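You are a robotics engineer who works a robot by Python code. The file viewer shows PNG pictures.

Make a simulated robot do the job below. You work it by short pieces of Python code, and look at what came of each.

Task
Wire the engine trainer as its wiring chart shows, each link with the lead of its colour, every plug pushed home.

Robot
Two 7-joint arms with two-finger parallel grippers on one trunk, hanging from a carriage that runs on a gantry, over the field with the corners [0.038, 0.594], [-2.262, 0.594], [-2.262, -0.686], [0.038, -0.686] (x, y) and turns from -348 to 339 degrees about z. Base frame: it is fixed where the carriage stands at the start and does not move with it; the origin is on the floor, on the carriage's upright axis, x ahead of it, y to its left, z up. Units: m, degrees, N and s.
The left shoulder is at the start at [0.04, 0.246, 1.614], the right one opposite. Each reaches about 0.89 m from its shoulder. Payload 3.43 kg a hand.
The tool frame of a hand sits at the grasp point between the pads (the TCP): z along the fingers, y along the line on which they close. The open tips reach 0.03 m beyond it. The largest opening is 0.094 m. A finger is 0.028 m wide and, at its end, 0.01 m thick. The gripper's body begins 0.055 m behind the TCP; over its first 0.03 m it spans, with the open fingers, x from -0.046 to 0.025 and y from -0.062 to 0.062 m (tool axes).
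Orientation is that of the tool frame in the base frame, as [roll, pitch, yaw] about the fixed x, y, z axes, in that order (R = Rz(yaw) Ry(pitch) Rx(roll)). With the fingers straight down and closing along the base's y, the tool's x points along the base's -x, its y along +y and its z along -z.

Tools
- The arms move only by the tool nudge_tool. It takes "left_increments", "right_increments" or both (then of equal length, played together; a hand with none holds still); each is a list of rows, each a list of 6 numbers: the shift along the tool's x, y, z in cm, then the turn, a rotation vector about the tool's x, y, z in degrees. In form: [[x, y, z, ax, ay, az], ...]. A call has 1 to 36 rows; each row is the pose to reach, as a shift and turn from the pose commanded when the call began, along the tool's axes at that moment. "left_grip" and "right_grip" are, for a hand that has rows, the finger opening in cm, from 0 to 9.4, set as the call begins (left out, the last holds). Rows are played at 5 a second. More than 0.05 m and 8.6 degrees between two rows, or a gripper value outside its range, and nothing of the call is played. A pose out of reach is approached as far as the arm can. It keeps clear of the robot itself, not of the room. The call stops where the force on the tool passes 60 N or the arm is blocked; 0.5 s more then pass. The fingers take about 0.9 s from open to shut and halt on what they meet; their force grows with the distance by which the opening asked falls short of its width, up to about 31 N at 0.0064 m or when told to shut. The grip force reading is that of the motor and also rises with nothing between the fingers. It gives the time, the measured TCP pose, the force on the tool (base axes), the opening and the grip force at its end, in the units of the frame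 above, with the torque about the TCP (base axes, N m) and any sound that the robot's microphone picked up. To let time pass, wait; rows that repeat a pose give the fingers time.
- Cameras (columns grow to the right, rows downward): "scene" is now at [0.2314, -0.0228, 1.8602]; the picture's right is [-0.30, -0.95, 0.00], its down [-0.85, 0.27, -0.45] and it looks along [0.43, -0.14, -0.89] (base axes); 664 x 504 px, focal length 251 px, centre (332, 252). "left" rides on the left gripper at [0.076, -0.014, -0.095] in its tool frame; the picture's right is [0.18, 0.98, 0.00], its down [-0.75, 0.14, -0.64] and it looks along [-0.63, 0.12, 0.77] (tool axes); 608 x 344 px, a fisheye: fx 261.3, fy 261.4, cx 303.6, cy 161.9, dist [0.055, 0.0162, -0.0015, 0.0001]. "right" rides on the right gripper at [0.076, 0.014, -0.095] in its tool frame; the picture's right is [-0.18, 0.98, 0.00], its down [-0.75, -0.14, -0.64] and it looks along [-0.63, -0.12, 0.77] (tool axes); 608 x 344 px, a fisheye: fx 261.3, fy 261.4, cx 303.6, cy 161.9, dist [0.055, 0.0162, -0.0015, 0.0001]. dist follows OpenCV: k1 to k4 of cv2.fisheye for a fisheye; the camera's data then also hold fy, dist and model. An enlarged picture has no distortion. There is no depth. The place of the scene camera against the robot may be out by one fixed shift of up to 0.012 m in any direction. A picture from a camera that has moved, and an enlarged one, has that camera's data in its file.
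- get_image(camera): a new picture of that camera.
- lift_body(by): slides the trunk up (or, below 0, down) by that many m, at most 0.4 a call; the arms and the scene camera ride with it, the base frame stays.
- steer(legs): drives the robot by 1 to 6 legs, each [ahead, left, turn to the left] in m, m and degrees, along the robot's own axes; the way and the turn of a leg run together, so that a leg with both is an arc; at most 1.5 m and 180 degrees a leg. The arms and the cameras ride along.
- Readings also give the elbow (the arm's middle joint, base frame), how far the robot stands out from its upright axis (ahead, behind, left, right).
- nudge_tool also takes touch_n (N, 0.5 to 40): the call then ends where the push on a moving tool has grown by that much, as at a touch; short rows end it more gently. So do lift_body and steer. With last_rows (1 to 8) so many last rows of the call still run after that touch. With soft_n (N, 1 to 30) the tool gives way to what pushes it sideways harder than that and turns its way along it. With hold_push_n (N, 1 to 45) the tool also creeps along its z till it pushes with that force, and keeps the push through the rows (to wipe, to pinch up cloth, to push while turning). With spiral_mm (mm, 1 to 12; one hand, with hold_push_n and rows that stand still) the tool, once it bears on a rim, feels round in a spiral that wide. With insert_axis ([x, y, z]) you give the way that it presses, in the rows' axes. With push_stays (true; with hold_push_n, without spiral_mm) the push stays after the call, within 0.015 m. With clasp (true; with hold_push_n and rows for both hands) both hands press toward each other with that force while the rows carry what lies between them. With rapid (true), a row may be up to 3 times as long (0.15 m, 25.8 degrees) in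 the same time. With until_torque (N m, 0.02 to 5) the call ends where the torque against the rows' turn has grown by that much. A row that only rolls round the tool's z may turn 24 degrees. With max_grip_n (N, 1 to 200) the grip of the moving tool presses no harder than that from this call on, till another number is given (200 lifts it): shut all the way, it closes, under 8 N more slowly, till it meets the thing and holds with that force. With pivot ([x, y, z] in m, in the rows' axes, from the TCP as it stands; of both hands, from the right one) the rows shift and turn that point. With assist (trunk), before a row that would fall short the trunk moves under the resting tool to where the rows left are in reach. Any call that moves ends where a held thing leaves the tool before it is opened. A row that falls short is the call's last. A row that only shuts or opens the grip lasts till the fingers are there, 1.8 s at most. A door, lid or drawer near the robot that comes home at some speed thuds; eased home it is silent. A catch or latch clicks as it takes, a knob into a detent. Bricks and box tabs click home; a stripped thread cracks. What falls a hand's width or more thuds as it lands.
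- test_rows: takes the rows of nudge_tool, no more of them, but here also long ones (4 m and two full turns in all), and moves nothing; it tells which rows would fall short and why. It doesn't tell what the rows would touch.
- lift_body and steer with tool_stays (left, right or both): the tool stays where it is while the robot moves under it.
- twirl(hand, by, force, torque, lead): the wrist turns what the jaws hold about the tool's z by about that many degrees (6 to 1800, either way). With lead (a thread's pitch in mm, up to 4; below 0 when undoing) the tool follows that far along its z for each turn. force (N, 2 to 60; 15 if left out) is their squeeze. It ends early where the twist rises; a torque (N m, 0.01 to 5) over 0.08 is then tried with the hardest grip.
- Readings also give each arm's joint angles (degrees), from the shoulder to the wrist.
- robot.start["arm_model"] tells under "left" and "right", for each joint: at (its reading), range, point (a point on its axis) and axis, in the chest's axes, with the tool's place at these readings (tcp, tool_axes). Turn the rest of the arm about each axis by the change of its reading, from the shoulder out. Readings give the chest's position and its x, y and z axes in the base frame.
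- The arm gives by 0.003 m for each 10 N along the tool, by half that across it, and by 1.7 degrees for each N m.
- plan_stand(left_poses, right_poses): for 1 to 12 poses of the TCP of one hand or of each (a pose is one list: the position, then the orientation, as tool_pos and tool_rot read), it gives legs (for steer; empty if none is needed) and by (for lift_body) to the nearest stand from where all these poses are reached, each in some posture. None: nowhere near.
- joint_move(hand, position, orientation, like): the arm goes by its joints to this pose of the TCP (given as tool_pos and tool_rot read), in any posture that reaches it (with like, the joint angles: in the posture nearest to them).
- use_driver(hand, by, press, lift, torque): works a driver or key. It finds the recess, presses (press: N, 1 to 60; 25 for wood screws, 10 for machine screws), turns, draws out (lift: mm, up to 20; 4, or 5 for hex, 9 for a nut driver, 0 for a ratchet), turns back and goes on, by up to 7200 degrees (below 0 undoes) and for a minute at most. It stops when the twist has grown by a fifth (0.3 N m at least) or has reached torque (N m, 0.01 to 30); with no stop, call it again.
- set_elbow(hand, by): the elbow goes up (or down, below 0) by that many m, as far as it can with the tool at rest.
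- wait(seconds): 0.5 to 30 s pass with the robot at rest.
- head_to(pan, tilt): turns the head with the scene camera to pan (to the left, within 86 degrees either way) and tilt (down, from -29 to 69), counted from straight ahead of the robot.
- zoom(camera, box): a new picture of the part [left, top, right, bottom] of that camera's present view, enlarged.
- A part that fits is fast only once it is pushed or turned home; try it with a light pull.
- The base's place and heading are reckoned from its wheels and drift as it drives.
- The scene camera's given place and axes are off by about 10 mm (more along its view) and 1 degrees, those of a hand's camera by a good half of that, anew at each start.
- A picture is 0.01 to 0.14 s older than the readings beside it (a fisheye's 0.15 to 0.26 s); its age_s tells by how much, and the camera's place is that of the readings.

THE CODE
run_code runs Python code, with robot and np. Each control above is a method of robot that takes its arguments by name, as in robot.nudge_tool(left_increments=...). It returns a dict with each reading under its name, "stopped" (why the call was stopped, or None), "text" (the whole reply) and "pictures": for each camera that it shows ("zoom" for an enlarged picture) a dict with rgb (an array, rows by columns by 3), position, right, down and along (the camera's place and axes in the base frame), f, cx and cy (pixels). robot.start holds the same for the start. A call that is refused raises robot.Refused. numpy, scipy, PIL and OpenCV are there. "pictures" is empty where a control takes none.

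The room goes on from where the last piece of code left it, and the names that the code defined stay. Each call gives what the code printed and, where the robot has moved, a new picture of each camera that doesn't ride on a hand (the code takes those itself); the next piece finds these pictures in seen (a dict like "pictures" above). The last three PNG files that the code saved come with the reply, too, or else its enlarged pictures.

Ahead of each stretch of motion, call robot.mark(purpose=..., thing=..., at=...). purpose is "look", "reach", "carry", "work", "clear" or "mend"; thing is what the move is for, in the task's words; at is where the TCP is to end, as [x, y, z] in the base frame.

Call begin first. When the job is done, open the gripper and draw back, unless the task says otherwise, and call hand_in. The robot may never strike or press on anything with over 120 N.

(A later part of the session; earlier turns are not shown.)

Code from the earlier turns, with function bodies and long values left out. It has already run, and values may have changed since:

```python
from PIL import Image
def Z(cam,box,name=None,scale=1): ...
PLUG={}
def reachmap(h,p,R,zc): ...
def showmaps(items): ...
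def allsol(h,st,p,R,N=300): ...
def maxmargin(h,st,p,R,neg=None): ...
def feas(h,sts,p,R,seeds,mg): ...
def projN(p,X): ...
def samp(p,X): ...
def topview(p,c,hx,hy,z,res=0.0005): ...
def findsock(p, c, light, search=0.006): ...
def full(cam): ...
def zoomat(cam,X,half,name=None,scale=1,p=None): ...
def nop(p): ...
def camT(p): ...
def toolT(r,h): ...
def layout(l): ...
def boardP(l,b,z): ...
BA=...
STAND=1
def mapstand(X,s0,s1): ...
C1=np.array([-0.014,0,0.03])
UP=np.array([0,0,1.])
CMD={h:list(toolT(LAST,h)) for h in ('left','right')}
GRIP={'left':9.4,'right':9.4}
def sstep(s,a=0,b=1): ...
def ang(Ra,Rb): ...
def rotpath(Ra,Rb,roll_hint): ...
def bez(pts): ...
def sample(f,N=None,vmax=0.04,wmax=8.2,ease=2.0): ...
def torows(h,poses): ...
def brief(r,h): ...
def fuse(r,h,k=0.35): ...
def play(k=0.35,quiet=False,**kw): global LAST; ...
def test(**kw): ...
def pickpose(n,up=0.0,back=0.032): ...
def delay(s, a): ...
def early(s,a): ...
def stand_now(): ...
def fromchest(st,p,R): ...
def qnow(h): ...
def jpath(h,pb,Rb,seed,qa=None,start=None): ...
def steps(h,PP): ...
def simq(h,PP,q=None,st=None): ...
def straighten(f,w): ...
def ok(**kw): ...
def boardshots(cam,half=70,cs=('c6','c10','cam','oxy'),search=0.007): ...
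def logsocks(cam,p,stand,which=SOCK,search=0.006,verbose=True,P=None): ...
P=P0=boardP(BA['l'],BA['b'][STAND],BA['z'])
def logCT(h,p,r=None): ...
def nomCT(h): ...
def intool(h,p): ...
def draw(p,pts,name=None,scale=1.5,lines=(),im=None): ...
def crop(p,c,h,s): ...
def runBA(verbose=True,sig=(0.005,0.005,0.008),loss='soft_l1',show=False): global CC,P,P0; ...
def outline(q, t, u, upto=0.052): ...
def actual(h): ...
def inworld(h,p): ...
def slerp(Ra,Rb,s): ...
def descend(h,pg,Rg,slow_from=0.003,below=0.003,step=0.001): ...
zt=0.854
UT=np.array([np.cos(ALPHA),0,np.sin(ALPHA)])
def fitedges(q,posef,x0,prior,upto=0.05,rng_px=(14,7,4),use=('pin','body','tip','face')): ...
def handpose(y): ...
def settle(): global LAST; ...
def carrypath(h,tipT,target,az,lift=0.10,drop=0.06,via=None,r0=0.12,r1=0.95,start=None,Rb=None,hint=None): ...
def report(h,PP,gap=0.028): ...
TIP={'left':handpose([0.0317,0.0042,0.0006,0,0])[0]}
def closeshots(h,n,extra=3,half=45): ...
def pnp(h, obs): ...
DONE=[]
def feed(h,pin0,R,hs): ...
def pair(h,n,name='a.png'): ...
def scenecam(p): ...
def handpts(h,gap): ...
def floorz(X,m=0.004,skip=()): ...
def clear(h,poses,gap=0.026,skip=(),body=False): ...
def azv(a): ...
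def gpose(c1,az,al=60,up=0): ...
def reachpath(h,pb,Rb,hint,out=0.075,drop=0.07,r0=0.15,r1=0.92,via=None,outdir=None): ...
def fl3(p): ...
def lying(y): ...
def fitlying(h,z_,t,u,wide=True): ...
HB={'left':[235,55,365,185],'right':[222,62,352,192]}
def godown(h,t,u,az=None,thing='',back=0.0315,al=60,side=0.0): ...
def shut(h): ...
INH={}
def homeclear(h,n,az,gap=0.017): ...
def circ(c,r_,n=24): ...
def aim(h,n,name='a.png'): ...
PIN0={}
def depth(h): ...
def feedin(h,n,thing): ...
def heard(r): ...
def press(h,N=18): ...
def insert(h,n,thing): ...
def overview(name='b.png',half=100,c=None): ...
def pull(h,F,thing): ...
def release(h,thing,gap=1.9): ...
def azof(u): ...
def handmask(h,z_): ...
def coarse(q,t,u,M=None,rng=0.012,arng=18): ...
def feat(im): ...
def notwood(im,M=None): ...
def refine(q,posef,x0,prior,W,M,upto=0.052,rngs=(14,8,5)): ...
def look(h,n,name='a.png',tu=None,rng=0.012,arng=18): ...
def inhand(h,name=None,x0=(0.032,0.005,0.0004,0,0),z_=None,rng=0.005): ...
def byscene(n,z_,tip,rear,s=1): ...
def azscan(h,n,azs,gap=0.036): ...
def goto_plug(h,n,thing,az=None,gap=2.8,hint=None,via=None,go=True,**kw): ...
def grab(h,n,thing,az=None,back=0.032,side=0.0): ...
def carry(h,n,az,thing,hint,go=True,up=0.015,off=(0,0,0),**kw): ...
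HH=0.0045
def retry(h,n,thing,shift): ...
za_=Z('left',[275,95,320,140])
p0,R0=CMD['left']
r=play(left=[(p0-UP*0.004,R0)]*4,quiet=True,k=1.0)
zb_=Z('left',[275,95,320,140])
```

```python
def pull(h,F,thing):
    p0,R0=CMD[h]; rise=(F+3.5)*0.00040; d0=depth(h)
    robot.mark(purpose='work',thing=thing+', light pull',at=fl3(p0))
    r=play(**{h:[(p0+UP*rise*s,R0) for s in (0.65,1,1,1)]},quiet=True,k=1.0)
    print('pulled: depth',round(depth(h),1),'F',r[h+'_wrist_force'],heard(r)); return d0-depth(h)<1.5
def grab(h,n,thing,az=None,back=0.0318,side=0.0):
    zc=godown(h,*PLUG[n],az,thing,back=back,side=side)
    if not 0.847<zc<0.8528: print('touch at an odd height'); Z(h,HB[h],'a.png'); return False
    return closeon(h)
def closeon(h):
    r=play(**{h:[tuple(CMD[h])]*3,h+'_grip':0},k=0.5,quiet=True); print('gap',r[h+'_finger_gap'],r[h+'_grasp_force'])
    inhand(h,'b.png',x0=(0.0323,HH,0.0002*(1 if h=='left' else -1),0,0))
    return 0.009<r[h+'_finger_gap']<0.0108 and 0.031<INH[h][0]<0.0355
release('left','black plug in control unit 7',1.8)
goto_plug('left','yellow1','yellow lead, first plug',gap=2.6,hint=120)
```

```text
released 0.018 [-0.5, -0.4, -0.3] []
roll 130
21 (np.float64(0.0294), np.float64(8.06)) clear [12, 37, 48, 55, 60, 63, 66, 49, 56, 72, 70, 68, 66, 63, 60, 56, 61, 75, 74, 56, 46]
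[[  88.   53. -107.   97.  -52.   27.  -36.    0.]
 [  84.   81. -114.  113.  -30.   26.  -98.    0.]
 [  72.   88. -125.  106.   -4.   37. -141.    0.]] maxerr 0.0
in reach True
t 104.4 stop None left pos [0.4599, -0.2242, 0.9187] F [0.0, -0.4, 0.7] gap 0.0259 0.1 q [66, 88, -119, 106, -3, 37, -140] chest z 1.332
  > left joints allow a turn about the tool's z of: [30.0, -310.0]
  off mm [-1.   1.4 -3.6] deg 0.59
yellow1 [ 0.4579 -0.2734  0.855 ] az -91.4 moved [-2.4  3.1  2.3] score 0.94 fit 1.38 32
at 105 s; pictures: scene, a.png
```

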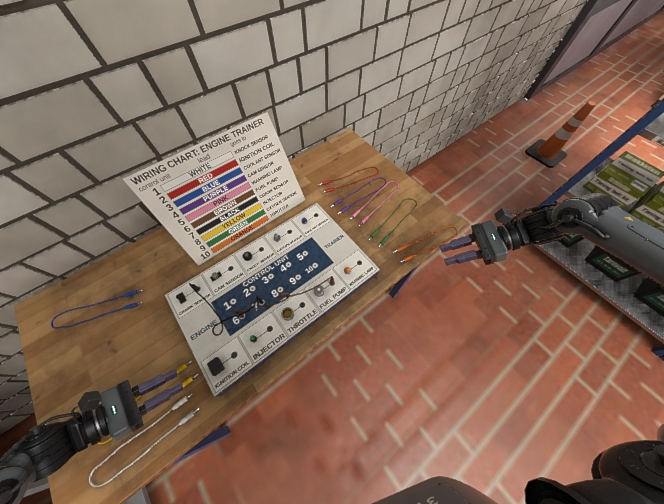

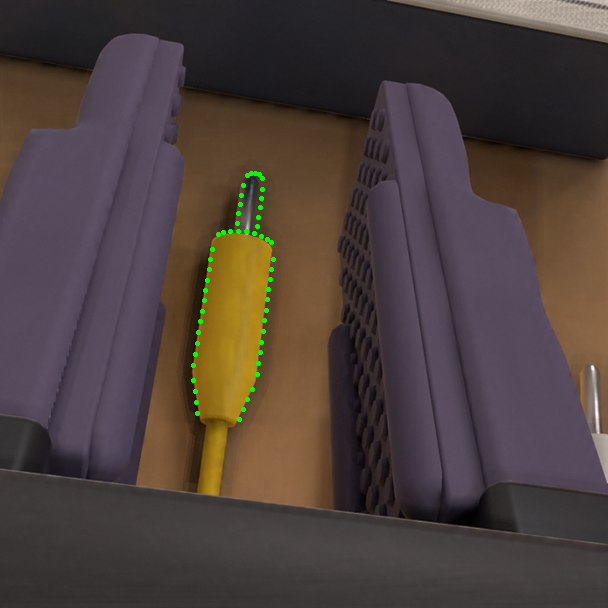

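```python
def godown(h,t,u,az=None,thing='',back=0.0318,al=60,side=0.0,gap=None):
    az=azof(u) if az is None else az
    c1=t-0.036*u+(0.036-back)*azv(az)+side*azv(az+90); pg,Rg=gpose(c1,az,al); D_=descend(h,pg,Rg,0.002,0.005)
    print('body clear',min(clear(h,[(pg,Rg)],(gap or GRIP[h])/100,body=True)))
    robot.mark(purpose='reach',thing=thing,at=fl3(pg))
    r=play(**{h:D_},**({h+'_grip':gap} if gap else {}),touch_n=3,quiet=True); zc=(CMD[h][0]+CMD[h][1]@C1)[2]; print('corner z',round(zc,4),'touched',bool(r['stopped']),r[h+'_wrist_force']); return zc
def grab(h,n,thing,az=None,back=0.0318,side=0.0,gap=None):
    zc=godown(h,*PLUG[n],az,thing,back=back,side=side,gap=gap)
    if not 0.847<zc<0.8528: print('touch at an odd height'); Z(h,HB[h],'a.png'); return False
    return closeon(h)
if grab('left','yellow1','yellow lead, first plug',side=0.001,gap=2.0):
    print(carry('left','inj',25,'yellow lead, first plug to the injector',-115,lift=0.15,drop=0.09)); ov=overview('c.png',100,[0.5,-0.36,0.87])
```

```text
body clear 14
corner z 0.8502 touched True [0.0, 0.0, 0.2]
gap 0.0099 31.6
in hand [30.9  4.5  0.4] score 1.78
at 110 s; pictures: scene, b.png
```

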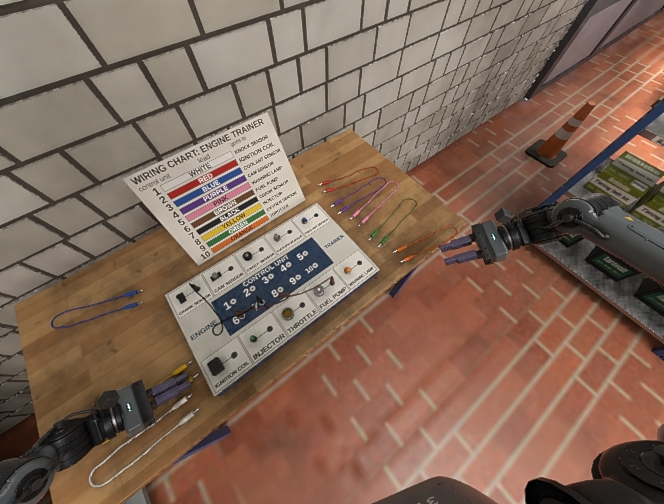

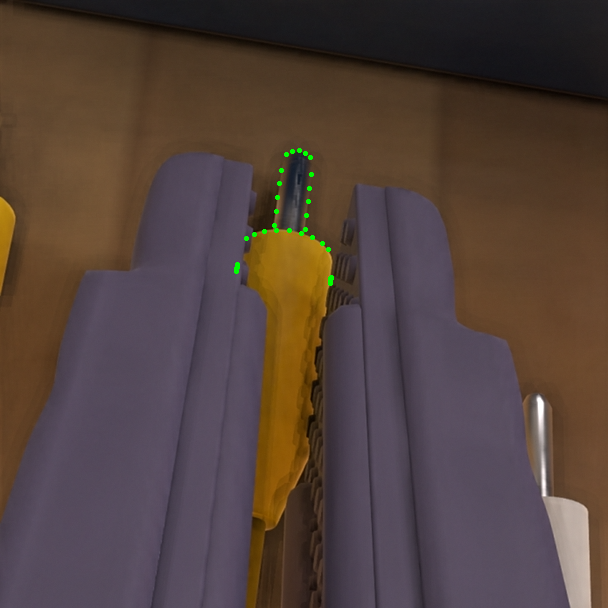

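```python
print(carry('left','inj',25,'yellow lead, first plug to the injector',-115,lift=0.15,drop=0.09)); ov=overview('c.png',100,[0.5,-0.36,0.87])
```

```text
home clear (np.float64(9.0), 'inj')
roll -132
21 (np.float64(0.0324), np.float64(8.18)) clear [10, 36, 64, 80, 65, 61, 59, 54, 59, 63, 74, 89, 88, 86, 78, 64, 56, 49, 56, 41, 32]
[[  79.   85. -106.  121.  -37.   23.  -89.    0.]
 [  84.   58. -100.  114.  -57.   19.  -19.    0.]
 [  81.   36. -101.   96.  -66.   20.   15.    0.]] maxerr 0.0
in reach True
t 114.2 stop None left pos [0.4558, -0.4748, 0.9539] F [0.1, 1.1, 0.2] gap 0.0099 31.0 q [80, 36, -100, 96, -68, 19, 15] chest z 1.3297
  > left joints allow a turn about the tool's z of: [200.0, -160.0]
  off mm [ 3.4 -0.8 -0.3] deg 0.33
in hand [30.8  4.5  0.4] score 1.49
seen ['c3', 'c8', 'c9', 'thr', 'c4', 'c5', 'c10'] pose fix [ 1.5 -0.3 -0.3] [0.05 0.   0.04] 0.32 tip-socket [ 2.9 -0.4 14.5]
False
at 115 s; pictures: scene, a.png, c.png
```

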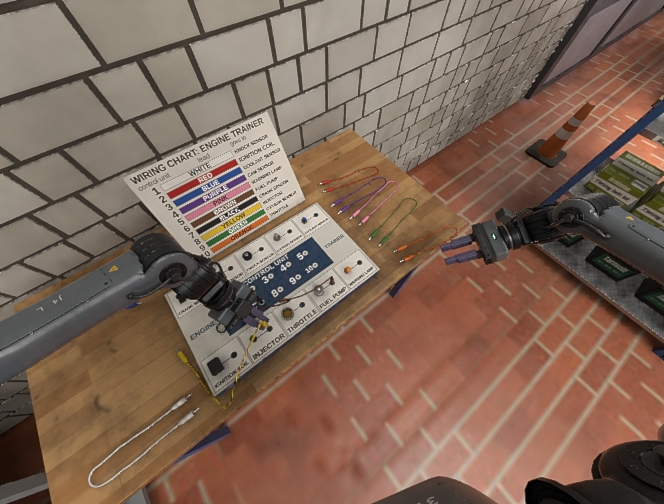

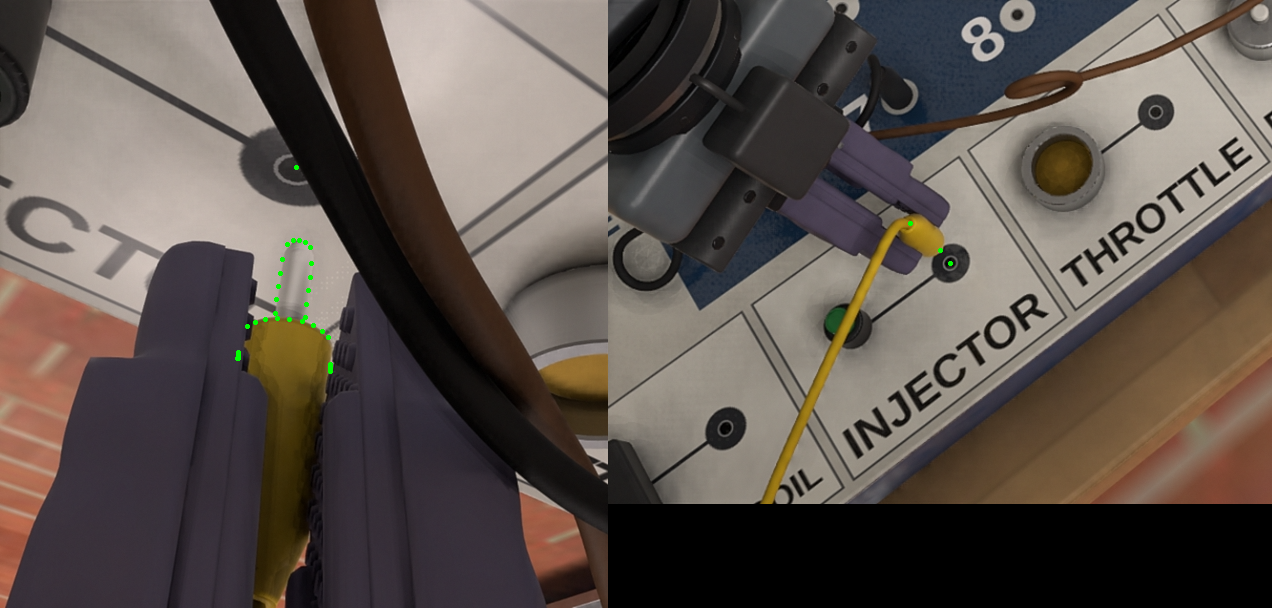

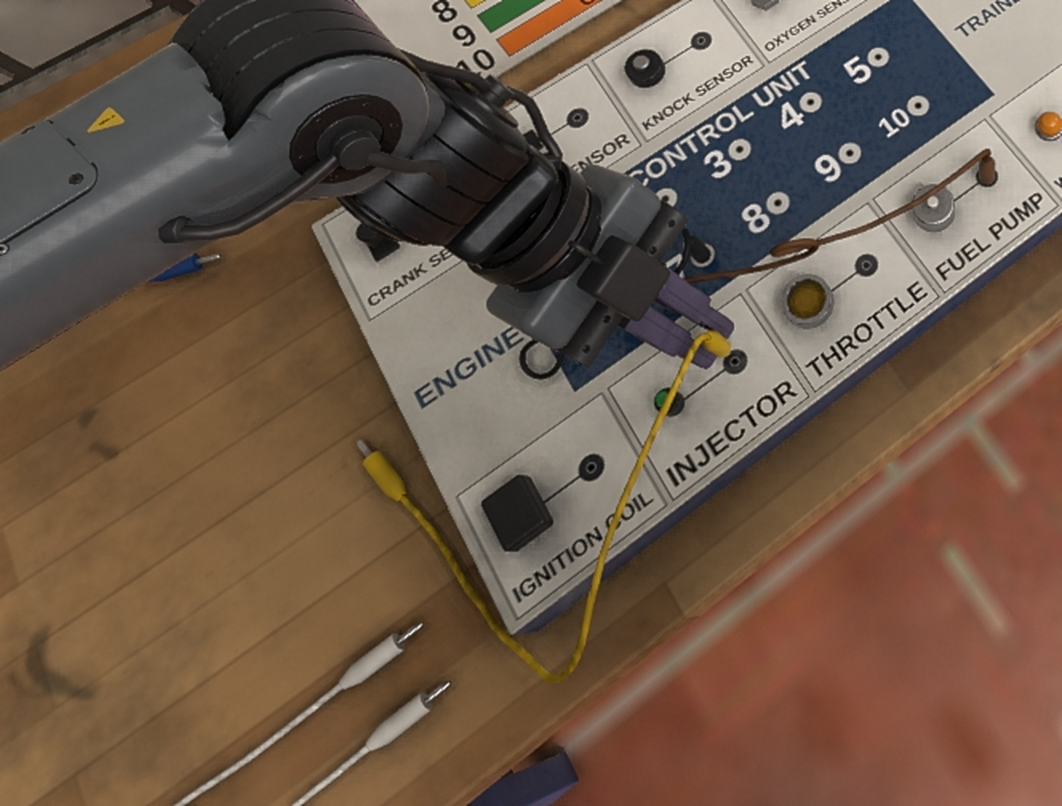

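```python
print(insert('left','inj','yellow plug into the injector'))
zB=zoomat('scene',np.array([0.50,-0.27,zt]),35,'b.png',1)
```

```text
fed 7.4 stop False F [-2.1, -1.6, 2.6]
pressed 16.7 F [-3.5, -1.1, 16.8] ['heard: snap'] None
pulled: depth 16.2 F [-0.8, -1.6, -2.9] []
True
at 120 s; pictures: scene, a.png, b.png
```

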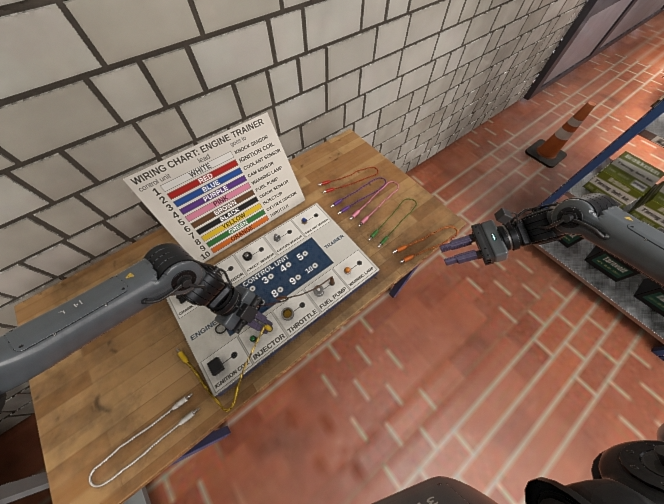

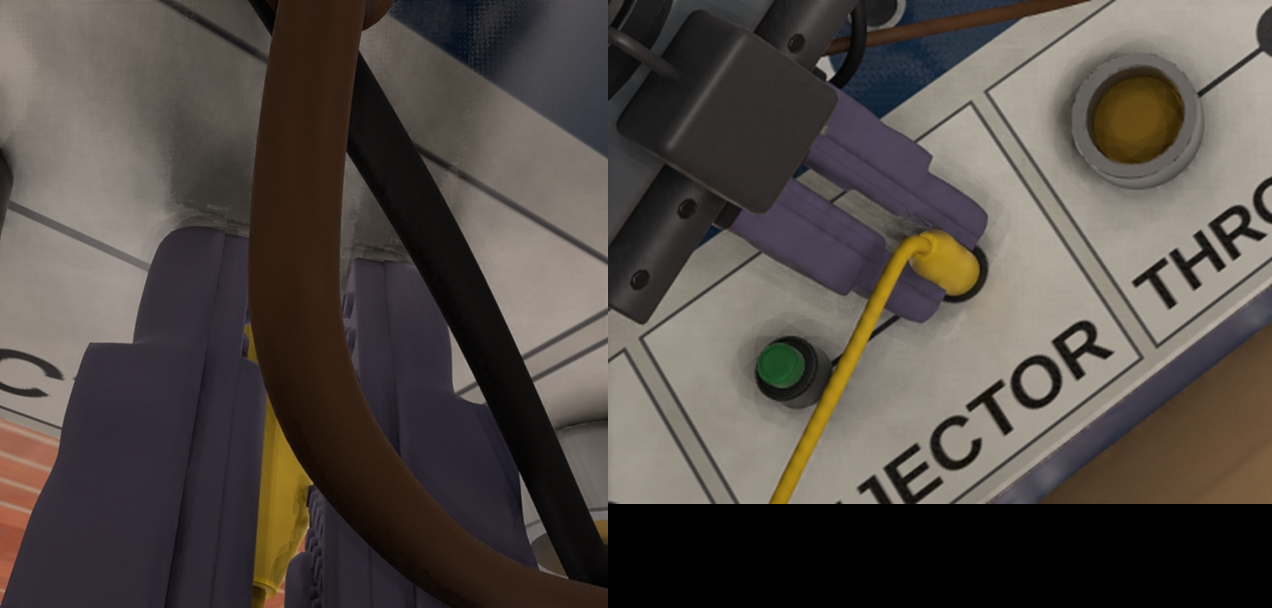

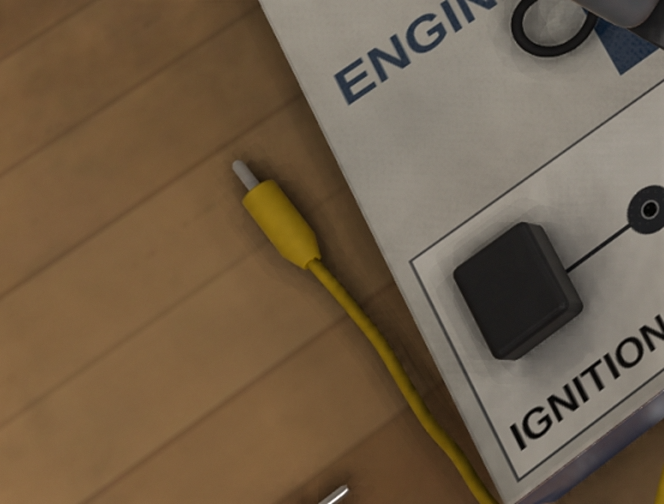

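```python
byscene('yellow2',zB,(236,161),(313,262)); azscan('left','yellow2',range(10,-46,-5),gap=0.04)
t,u=PLUG['yellow2']; print('pivot',t-0.036*u)
for az in (-15,-20,-25,-30):
    p_,R_=gpose(t-0.036*u+0.004*azv(az),az); X=handpts('left',0.04)@R_.T+p_; low=X[X[:,2]<BA['z']+0.006]; print(az,'nearest to the board side',round((low[:,1].min()-(BA['b'][1][1]+0.269))*1e3,1))
```

```text
yellow2 [ 0.5537 -0.2542  0.855 ] az 9.7 len 0.052
[(10, -26), (5, -26), (0, -26), (-5, -26), (-10, -26), (-15, -6), (-20, -6), (-25, 14), (-30, 14), (-35, 14), (-40, 14), (-45, 14)]
pivot [ 0.51825395 -0.26031104  0.855     ]
-15 nearest to the board side -3.9
-20 nearest to the board side 2.2
-25 nearest to the board side 1.8
-30 nearest to the board side 1.6
at 120 s; pictures: none, as the robot has not moved
```

```python
def sidegap(h,n,az,gap,side=0.0):
    t,u=PLUG[n]; p_,R_=gpose(t-0.036*u+0.004*azv(az)+side*azv(az+90),az); X=handpts(h,gap)@R_.T+p_; low=X[X[:,2]<BA['z']+0.006]; b=BA['b'][STAND]
    dx=np.maximum(b[0]-0.181-low[:,0],low[:,0]-b[0]-0.138); dy=np.abs(low[:,1]-b[1])-0.269
    return round(float(np.where((dx>0)&(dy>0),np.hypot(dx,dy),np.maximum(dx,dy)).min()*1e3),1)
print(sidegap('left','yellow2',-24,0.032,0.001))
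release('left','yellow plug in the injector',1.8)
def goto_plug(h,n,thing,az=None,gap=2.8,hint=None,via=None,go=True,**kw):
    t,u=PLUG[n]; az=azof(u) if az is None else az; pb,Rb=gpose(t-0.036*u+0.004*azv(az),az,60,0.045)
    f,ph=reachpath(h,pb,Rb,(100 if h=='left' else -100) if hint is None else hint,via=via,**kw); PP=sample(f); print('roll',round(ph))
    if not report(h,PP,gap/100) or not go: return False
    robot.mark(purpose='reach',thing=thing,at=fl3(pb))
    r=play(**{h:PP,h+'_grip':gap},k=0.75); settle(); look(h,n); return True
goto_plug('left','yellow2','yellow lead, second plug',az=-24,gap=3.2,hint=60,outdir=0.35*azv(25)+0.94*UP)
ov=overview('b.png')
```

```text
6.4
released 0.0177 [-1.0, 0.8, 0.7] []
roll 64
17 (np.float64(0.0284), np.float64(7.77)) clear [10, 37, 43, 51, 72, 77, 81, 80, 78, 75, 71, 66, 59, 55, 38, 56, 46]
[[  86.   54. -100.  120.  -61.   -3.    4.    0.]
 [  74.   81. -110.  138.  -18.  -44.  -60.    0.]
 [  51.   76. -126.  124.   55.  -33. -121.    0.]] maxerr 0.0
in reach True
t 124.3 stop None left pos [0.505, -0.2546, 0.9255] F [0.3, 0.4, -0.2] gap 0.0318 0.1 q [49, 77, -123, 124, 54, -33, -122] chest z 1.3312
  > left joints allow a turn about the tool's z of: [50.0, -290.0]
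  off mm [ 0.4 -0.4  3.2] deg 0.0
yellow2 [ 0.5546 -0.2551  0.855 ] az 8.8 moved [ 0.8 -0.8  0. ] score 0.99 fit 2.24 38
at 125 s; pictures: scene, a.png, b.png
```

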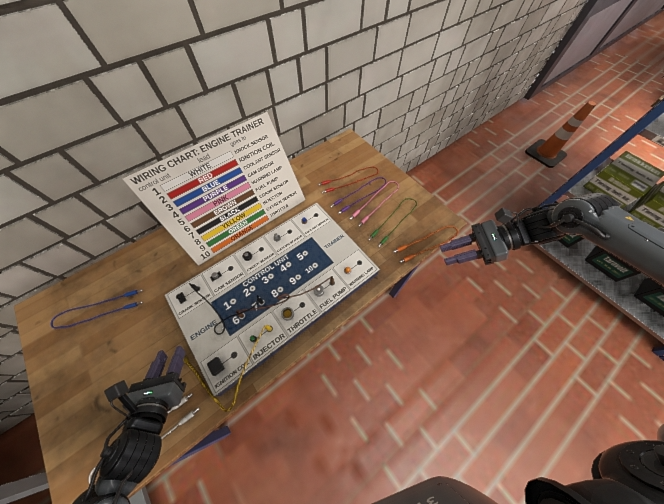

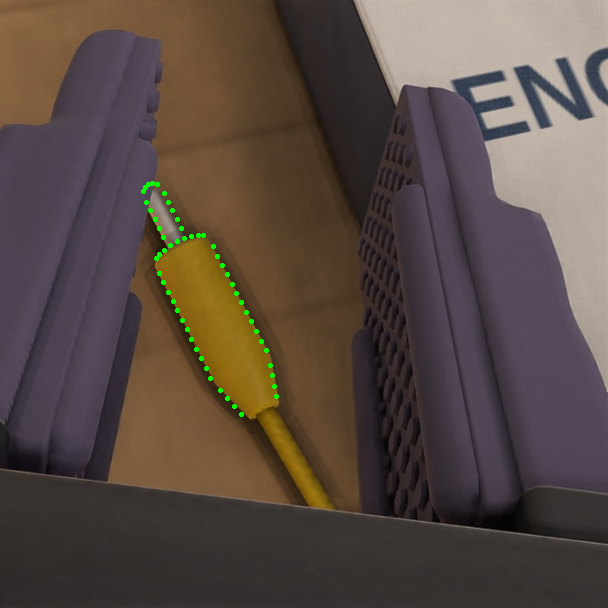

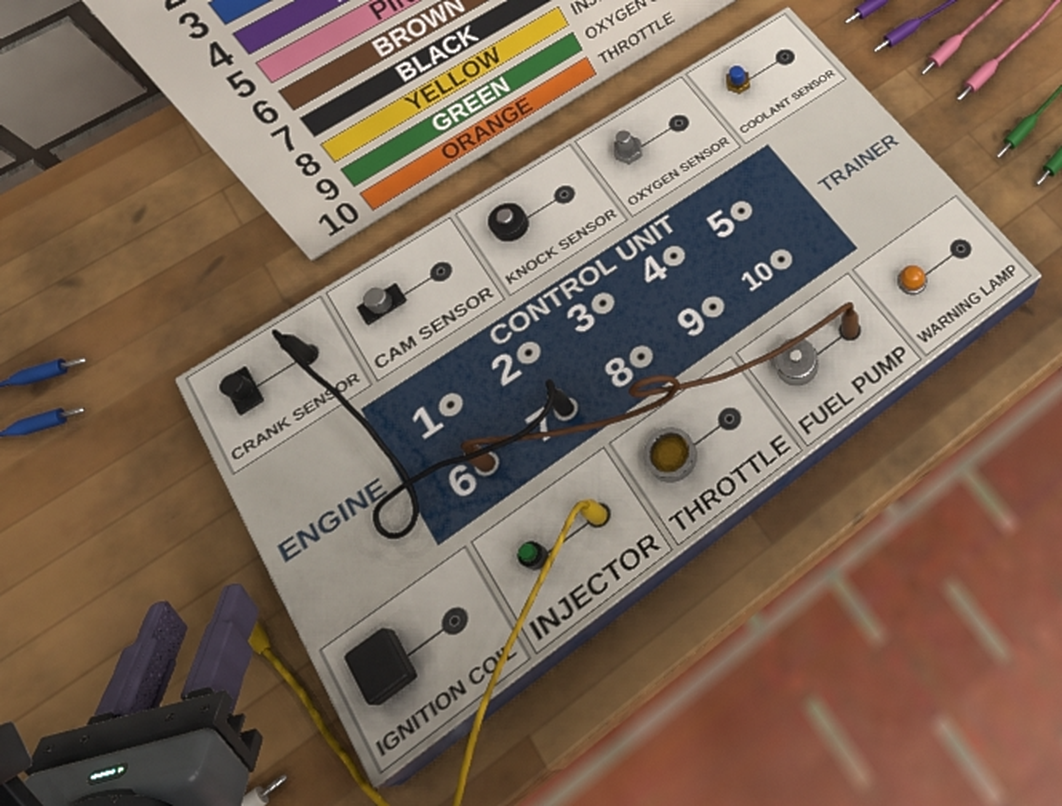

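```python
print(sidegap('left','yellow2',-24,0.032,0.001))
if grab('left','yellow2','yellow lead, second plug',az=-24,back=0.0322,side=0.001):
    print(carry('left','c8',20,'yellow lead, second plug to control unit 8',-30,lift=0.17,drop=0.13,via=[[0.36,-0.36,1.04],[0.33,-0.60,1.04]],go=False))
```

```text
6.2
body clear 14
corner z 0.8498 touched True [0.1, 0.6, 0.1]
gap 0.0102 30.9
in hand [37.2  4.5 -0.6] score 0.69
at 130 s; pictures: scene, b.png
```

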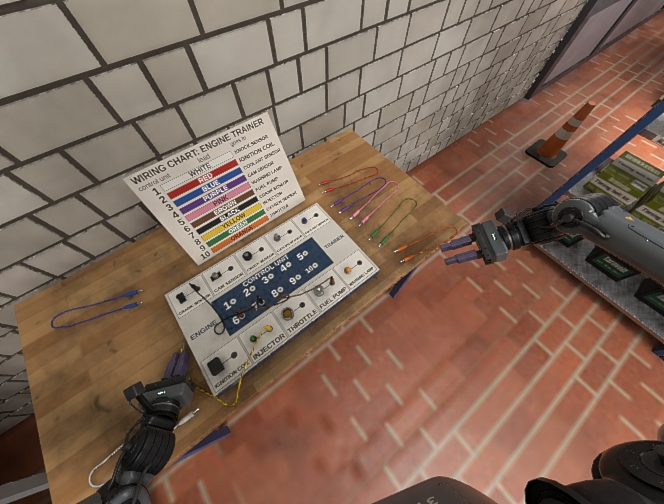

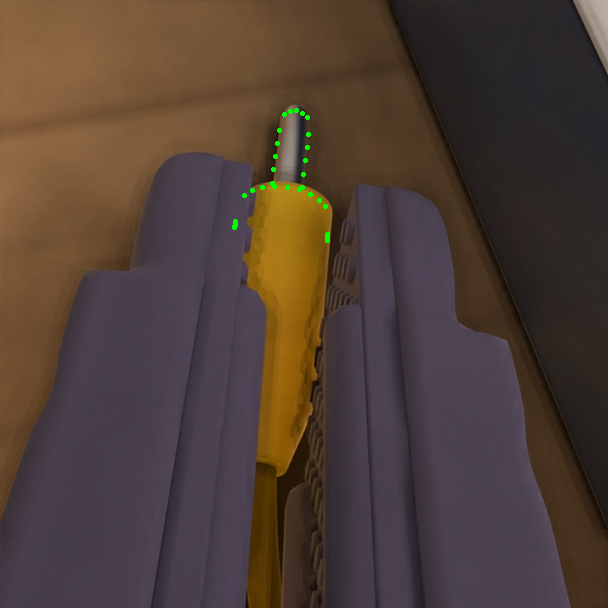

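```python
def regrip(h,thing,d,gap=1.5):
    p0,R0=CMD[h]; u=R0@UT; u[2]=0; u/=np.linalg.norm(u); p1=p0+u*d
    robot.mark(purpose='mend',thing=thing,at=fl3(p1))
    play(**{h:[(p0,R0)],h+'_grip':gap},quiet=True,k=0)
    play(**{h:[(p0+u*d*0.6+UP*0.0003,R0),(p1,R0)]},quiet=True,k=0)
    return closeon(h)
print(regrip('left','yellow lead, second plug',0.0055))
print(carry('left','c8',20,'yellow lead, second plug to control unit 8',-30,lift=0.17,drop=0.13,via=[[0.36,-0.36,1.04],[0.33,-0.60,1.04]],go=False))
```

```text
gap 0.0101 31.0
in hand [37.2  4.5 -0.4] score 0.59
False
home clear (np.float64(27.7), 'c7 plug')
roll -58
20 (np.float64(0.0349), np.float64(8.18)) clear [9, 35, 60, 56, 80, 81, 95, 117, 140, 148, 153, 157, 121, 142, 129, 123, 101, 72, 47, 38]
[[  84.   73. -145.  142.   33.  -52.  -99.   61.]
 [  83.   36.  -82.  118.  -79.   -1.   20.    0.]
 [  80.   14.  -97.   58.  -80.   26.   -6.    0.]] maxerr 74.0
in reach False
test: left hand would fall short: row 6, 7, 8, 9, 10, 11, 12, 13, 14, 15, 16, 17 (row 6: joint 4 at its end (1 is at the shoulder); short by 0.028 m and 4.0 degrees; another posture of the arm reaches the last pose; with assist the robot looks for a place from which the rows are in reach)
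False
at 133 s; pictures: scene, b.png
```

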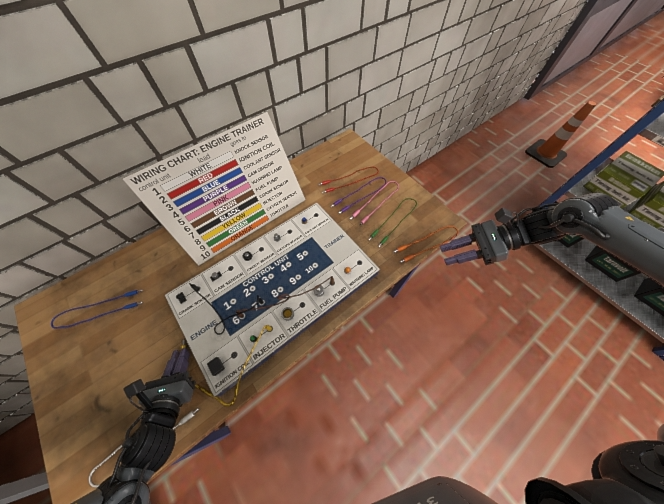

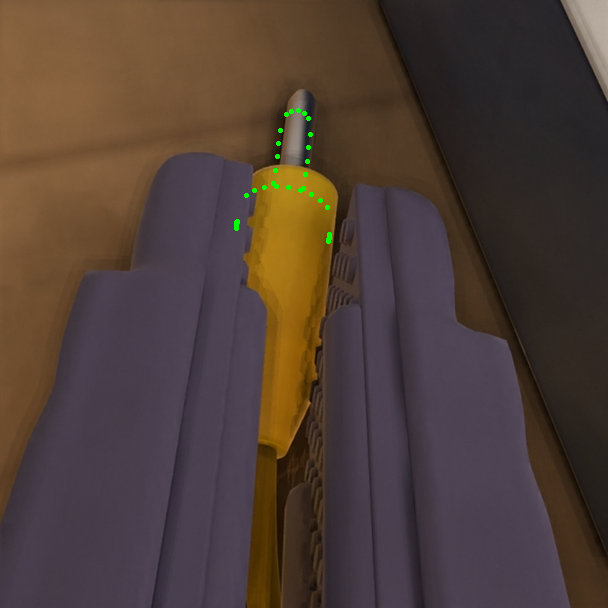

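```python
inhand('left','b.png',x0=(0.040,HH,0.0003,0,0))
for via,r1 in (([[0.48,-0.33,1.03],[0.33,-0.50,1.03],[0.38,-0.62,1.03]],0.6),([[0.50,-0.33,1.03],[0.36,-0.50,1.03],[0.40,-0.60,1.03]],0.6),([[0.52,-0.33,1.03],[0.38,-0.50,1.03],[0.42,-0.60,1.03]],0.5)):
    f,ph=carrypath('left',TIP['left'],P['c8']+UP*0.015,22,hint=-30,lift=0.16,drop=0.12,via=via,r0=0.08,r1=r1); PP=sample(f,vmax=0.035)
    o=report('left',PP,0.012)
    if o: print(np.array([p+R@TIP['left'] for p,R in PP])[::2].round(2).tolist()); break
```

```text
in hand [40.7  4.5  0.1] score 2.1
22 (np.float64(0.0347), np.float64(8.14)) clear [9, 35, 62, 60, 86, 100, 111, 106, 116, 142, 153, 144, 138, 121, 116, 144, 135, 131, 107, 76, 50, 42]
[[ 39.  76. -48. 142. -65. -29. -25.  21.]
 [ 84.  39. -82. 109. -82.  20.  22.   0.]
 [ 81.  16. -99.  61. -77.  28.  -2.   0.]] maxerr 24.5
in reach False
test: left hand would fall short: row 6, 7, 8, 9, 10, 11 (row 6: joint 4 at its end (1 is at the shoulder); short by 0.01 m and 3.0 degrees; another posture of the arm reaches the last pose; with assist the robot looks for a place from which the rows are in reach)
22 (np.float64(0.0342), np.float64(8.02)) clear [9, 34, 61, 71, 85, 101, 113, 125, 124, 141, 152, 145, 143, 130, 123, 154, 144, 133, 107, 76, 50, 42]
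[[  62.   80.  -73.  142.  -58.  -28.  -26.   12.]
 [  85.   40.  -83.  108.  -82.   20.   19.    0.]
 [  82.   16. -100.   62.  -76.   29.   -1.    0.]] maxerr 15.7
in reach True
[[0.56, -0.28, 0.86], [0.56, -0.29, 0.92], [0.54, -0.31, 0.97], [0.51, -0.34, 0.99], [0.49, -0.37, 1.01], [0.47, -0.41, 1.02], [0.45, -0.44, 1.02], [0.44, -0.49, 1.02], [0.45, -0.55, 1.01], [0.49, -0.57, 0.97], [0.51, -0.57, 0.91]]
at 133 s; pictures: scene, b.png
```

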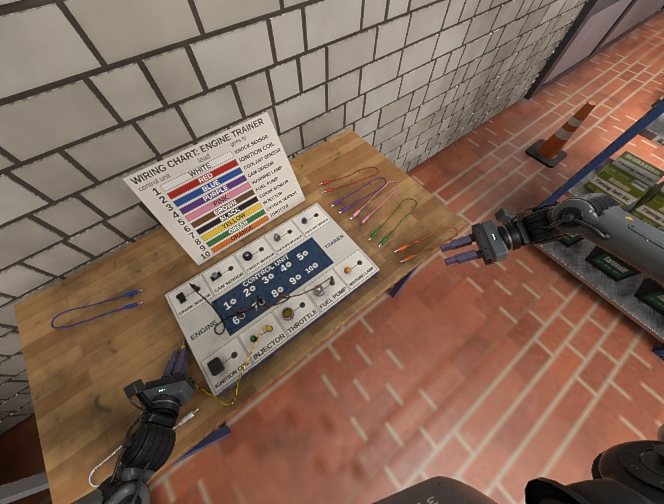

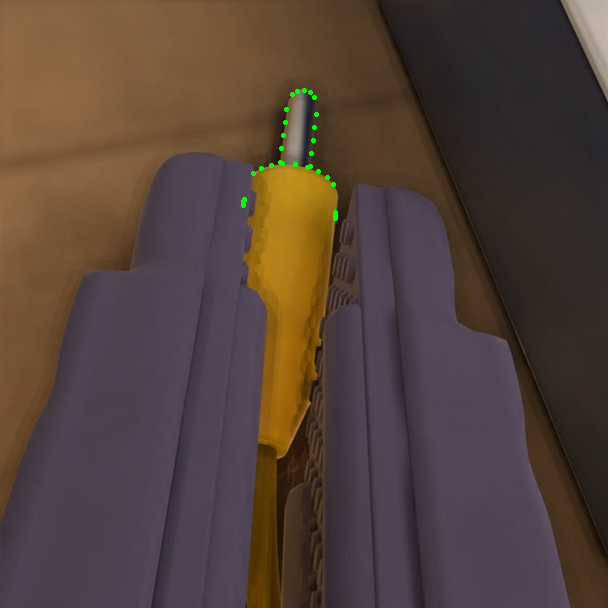

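```python
for via,r1 in (([[0.58,-0.32,1.0],[0.46,-0.36,1.0],[0.26,-0.46,1.0],[0.32,-0.64,1.0]],0.42),([[0.58,-0.32,1.0],[0.50,-0.36,1.0],[0.32,-0.46,1.0],[0.36,-0.64,1.0]],0.42),([[0.50,-0.33,1.03],[0.36,-0.50,1.03],[0.40,-0.60,1.03]],0.6)):
    f,ph=carrypath('left',TIP['left'],P['c8']+UP*0.015,22,hint=-30,lift=0.19,drop=0.13,via=via,r0=0.07,r1=r1); PP=sample(f,vmax=0.035)
    o=report('left',PP,0.012)
    if o: print(np.array([p+R@TIP['left'] for p,R in PP])[::2].round(2).tolist()); break
if o and min(clear('left',PP[2:],0.012))>20:
    robot.mark(purpose='carry',thing='yellow lead, second plug to control unit 8',at=fl3(PP[-1][0]))
    r=play(left=PP); settle(); aim('left','c8'); ov=overview('c.png')
```

```text
27 (np.float64(0.0344), np.float64(8.05)) clear [9, 35, 69, 99, 93, 98, 108, 118, 123, 126, 133, 136, 137, 139, 139, 140, 123, 124, 121, 139, 123, 118, 121, 102, 75, 50, 42]
[[  84.   80.  -90.  130.  -63.   -7.  -21.    0.]
 [  86.   41.  -90.  112.  -76.   23.   26.    0.]
 [  84.   16. -104.   63.  -73.   31.    1.    0.]] maxerr 0.0
in reach True
[[0.56, -0.28, 0.86], [0.56, -0.28, 0.92], [0.56, -0.29, 0.97], [0.55, -0.3, 0.98], [0.54, -0.32, 0.99], [0.52, -0.33, 1.0], [0.5, -0.35, 1.0], [0.47, -0.37, 1.0], [0.42, -0.42, 1.0], [0.39, -0.48, 1.0], [0.39, -0.54, 1.0], [0.45, -0.57, 0.98], [0.5, -0.57, 0.94], [0.51, -0.57, 0.9]]
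t 138.4 stop None left pos [0.5273, -0.556, 0.9637] F [-0.1, 0.6, -0.6] gap 0.01 31.0 q [88, 15, -114, 66, -63, 38, 7] chest z 1.3348
  > left joints allow a turn about the tool's z of: [210.0, -170.0]
  off mm [-1.7  1.3 -0.3] deg 0.3
in hand [40.8  4.5  0.3] score 2.38
seen ['c8', 'c4', 'c5', 'c9', 'c10', 'ign'] pose fix [-0.6 -0.4  0. ] [-0.02 -0.08 -0.02] 0.29 tip-socket [-1.2  0.1 14.8]
at 139 s; pictures: scene, a.png, c.png
```

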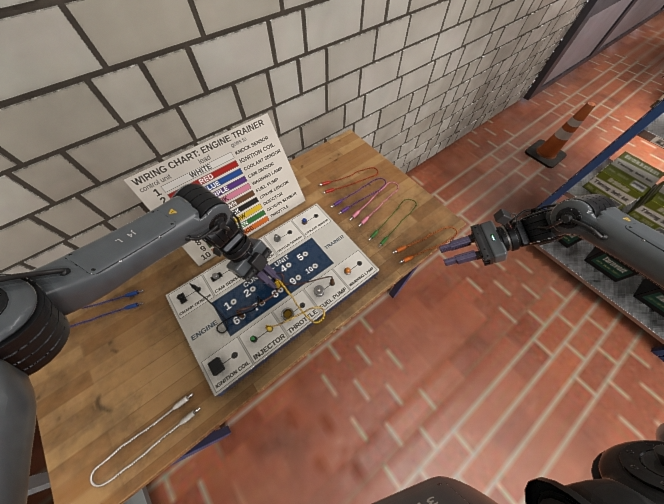

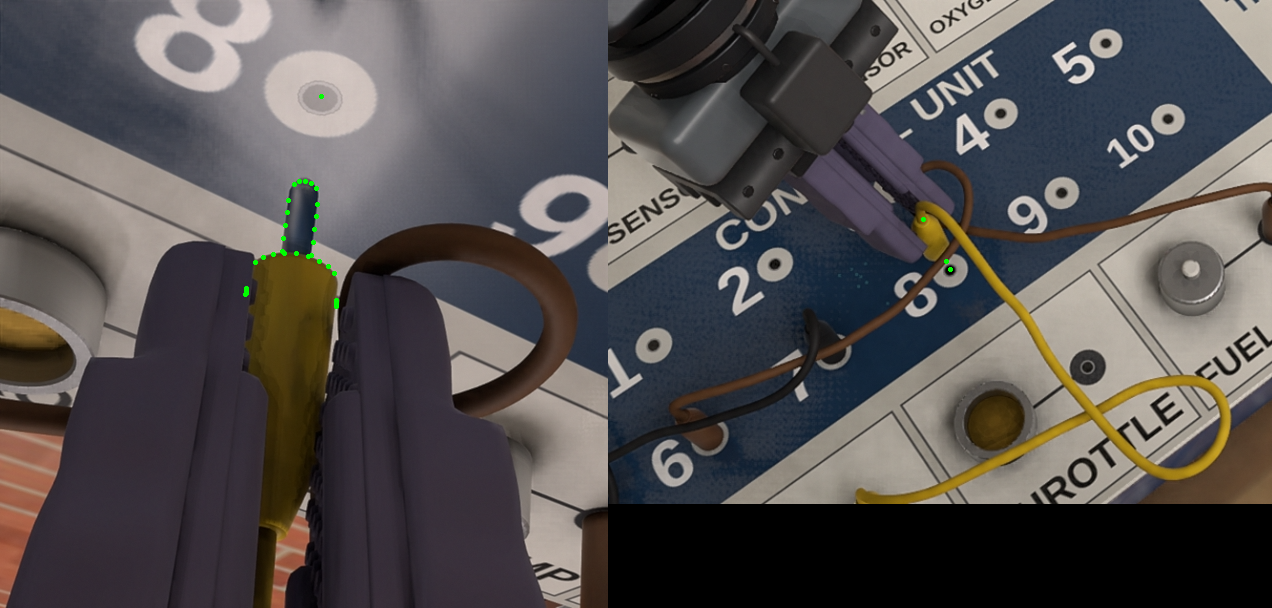

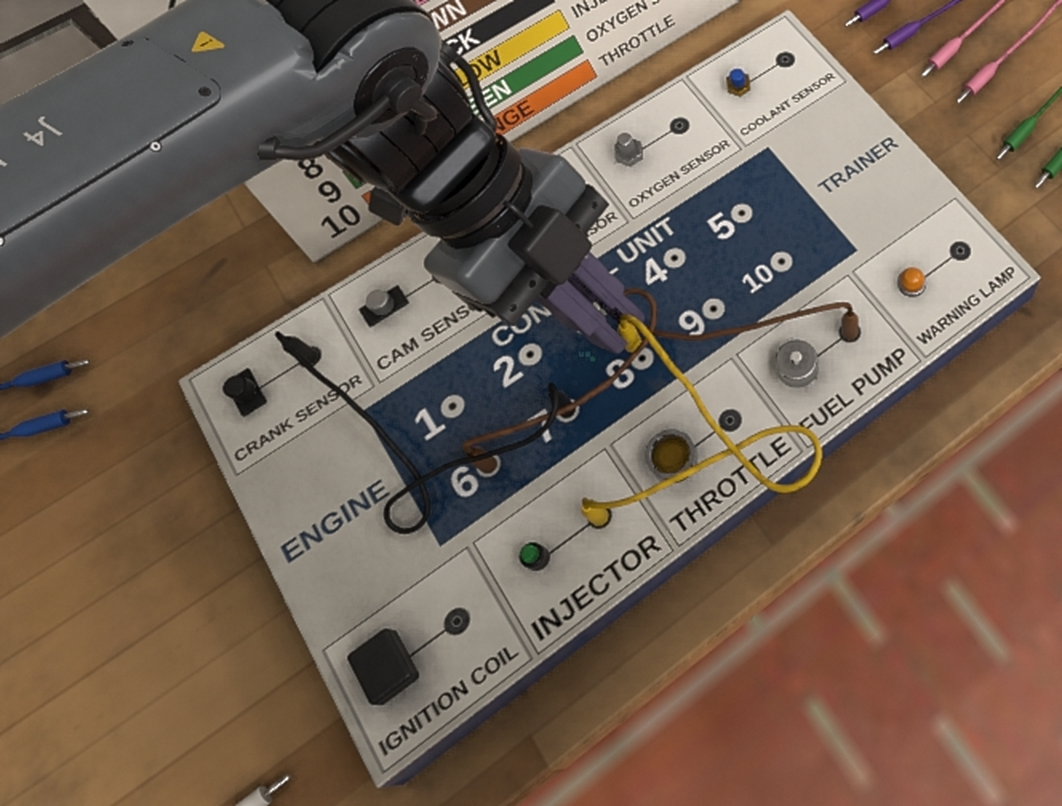

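```python
print(insert('left','c8','yellow plug into control unit 8')); ov=overview('b.png')
```

```text
fed 2.4 stop True F [-0.7, 0.1, 1.6]
NOT IN
False
at 141 s; pictures: scene, a.png, b.png
```

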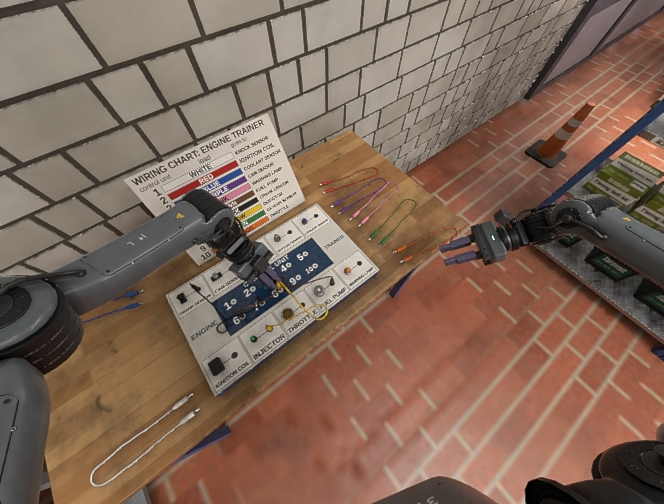

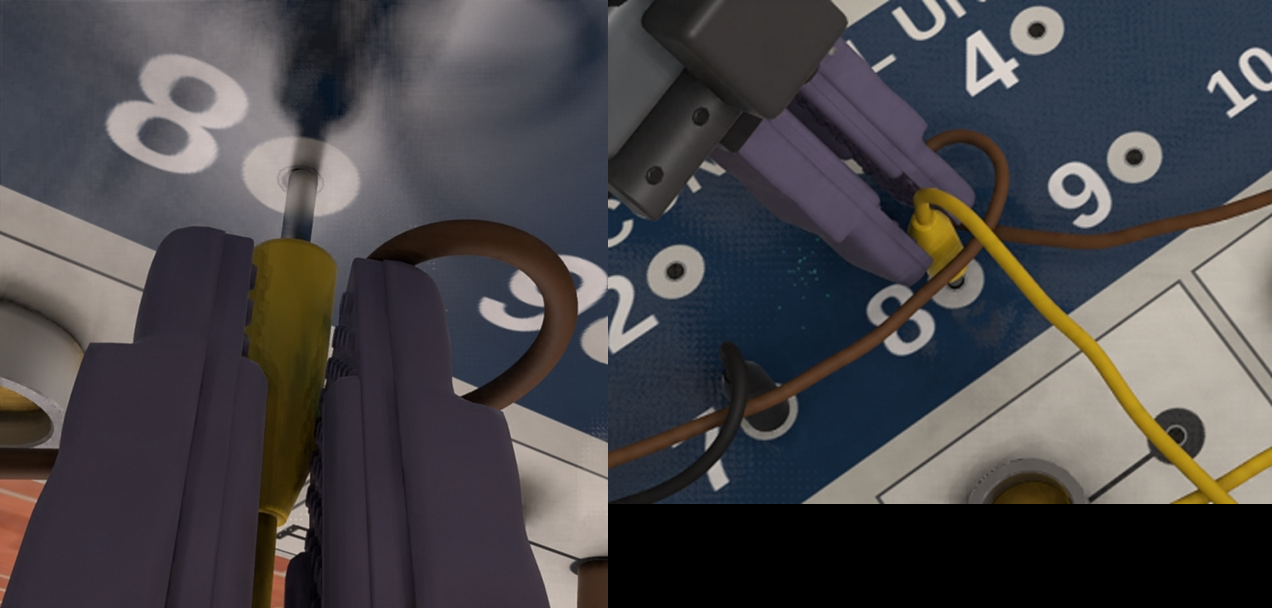

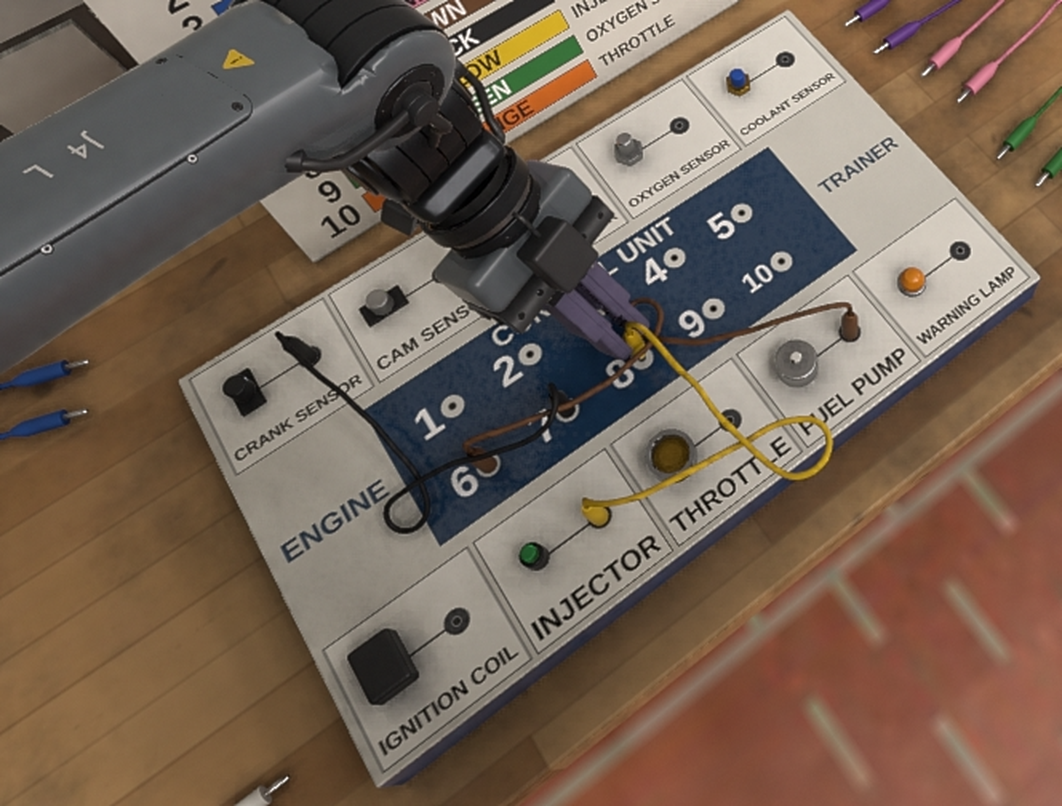

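```python
print(retry('left','c8','yellow plug into control unit 8',-0.0011*azv(22)-0.0004*CMD['left'][1][:,1])); ov=overview('b.png')
```

```text
fed 10.7 stop False F [-2.5, 0.5, 3.3]
pressed 17.9 F [-4.3, 2.9, 18.1] ['heard: snap'] None
pulled: depth 16.6 F [-0.8, 1.8, -2.1] []
True
at 145 s; pictures: scene, a.png, b.png
```

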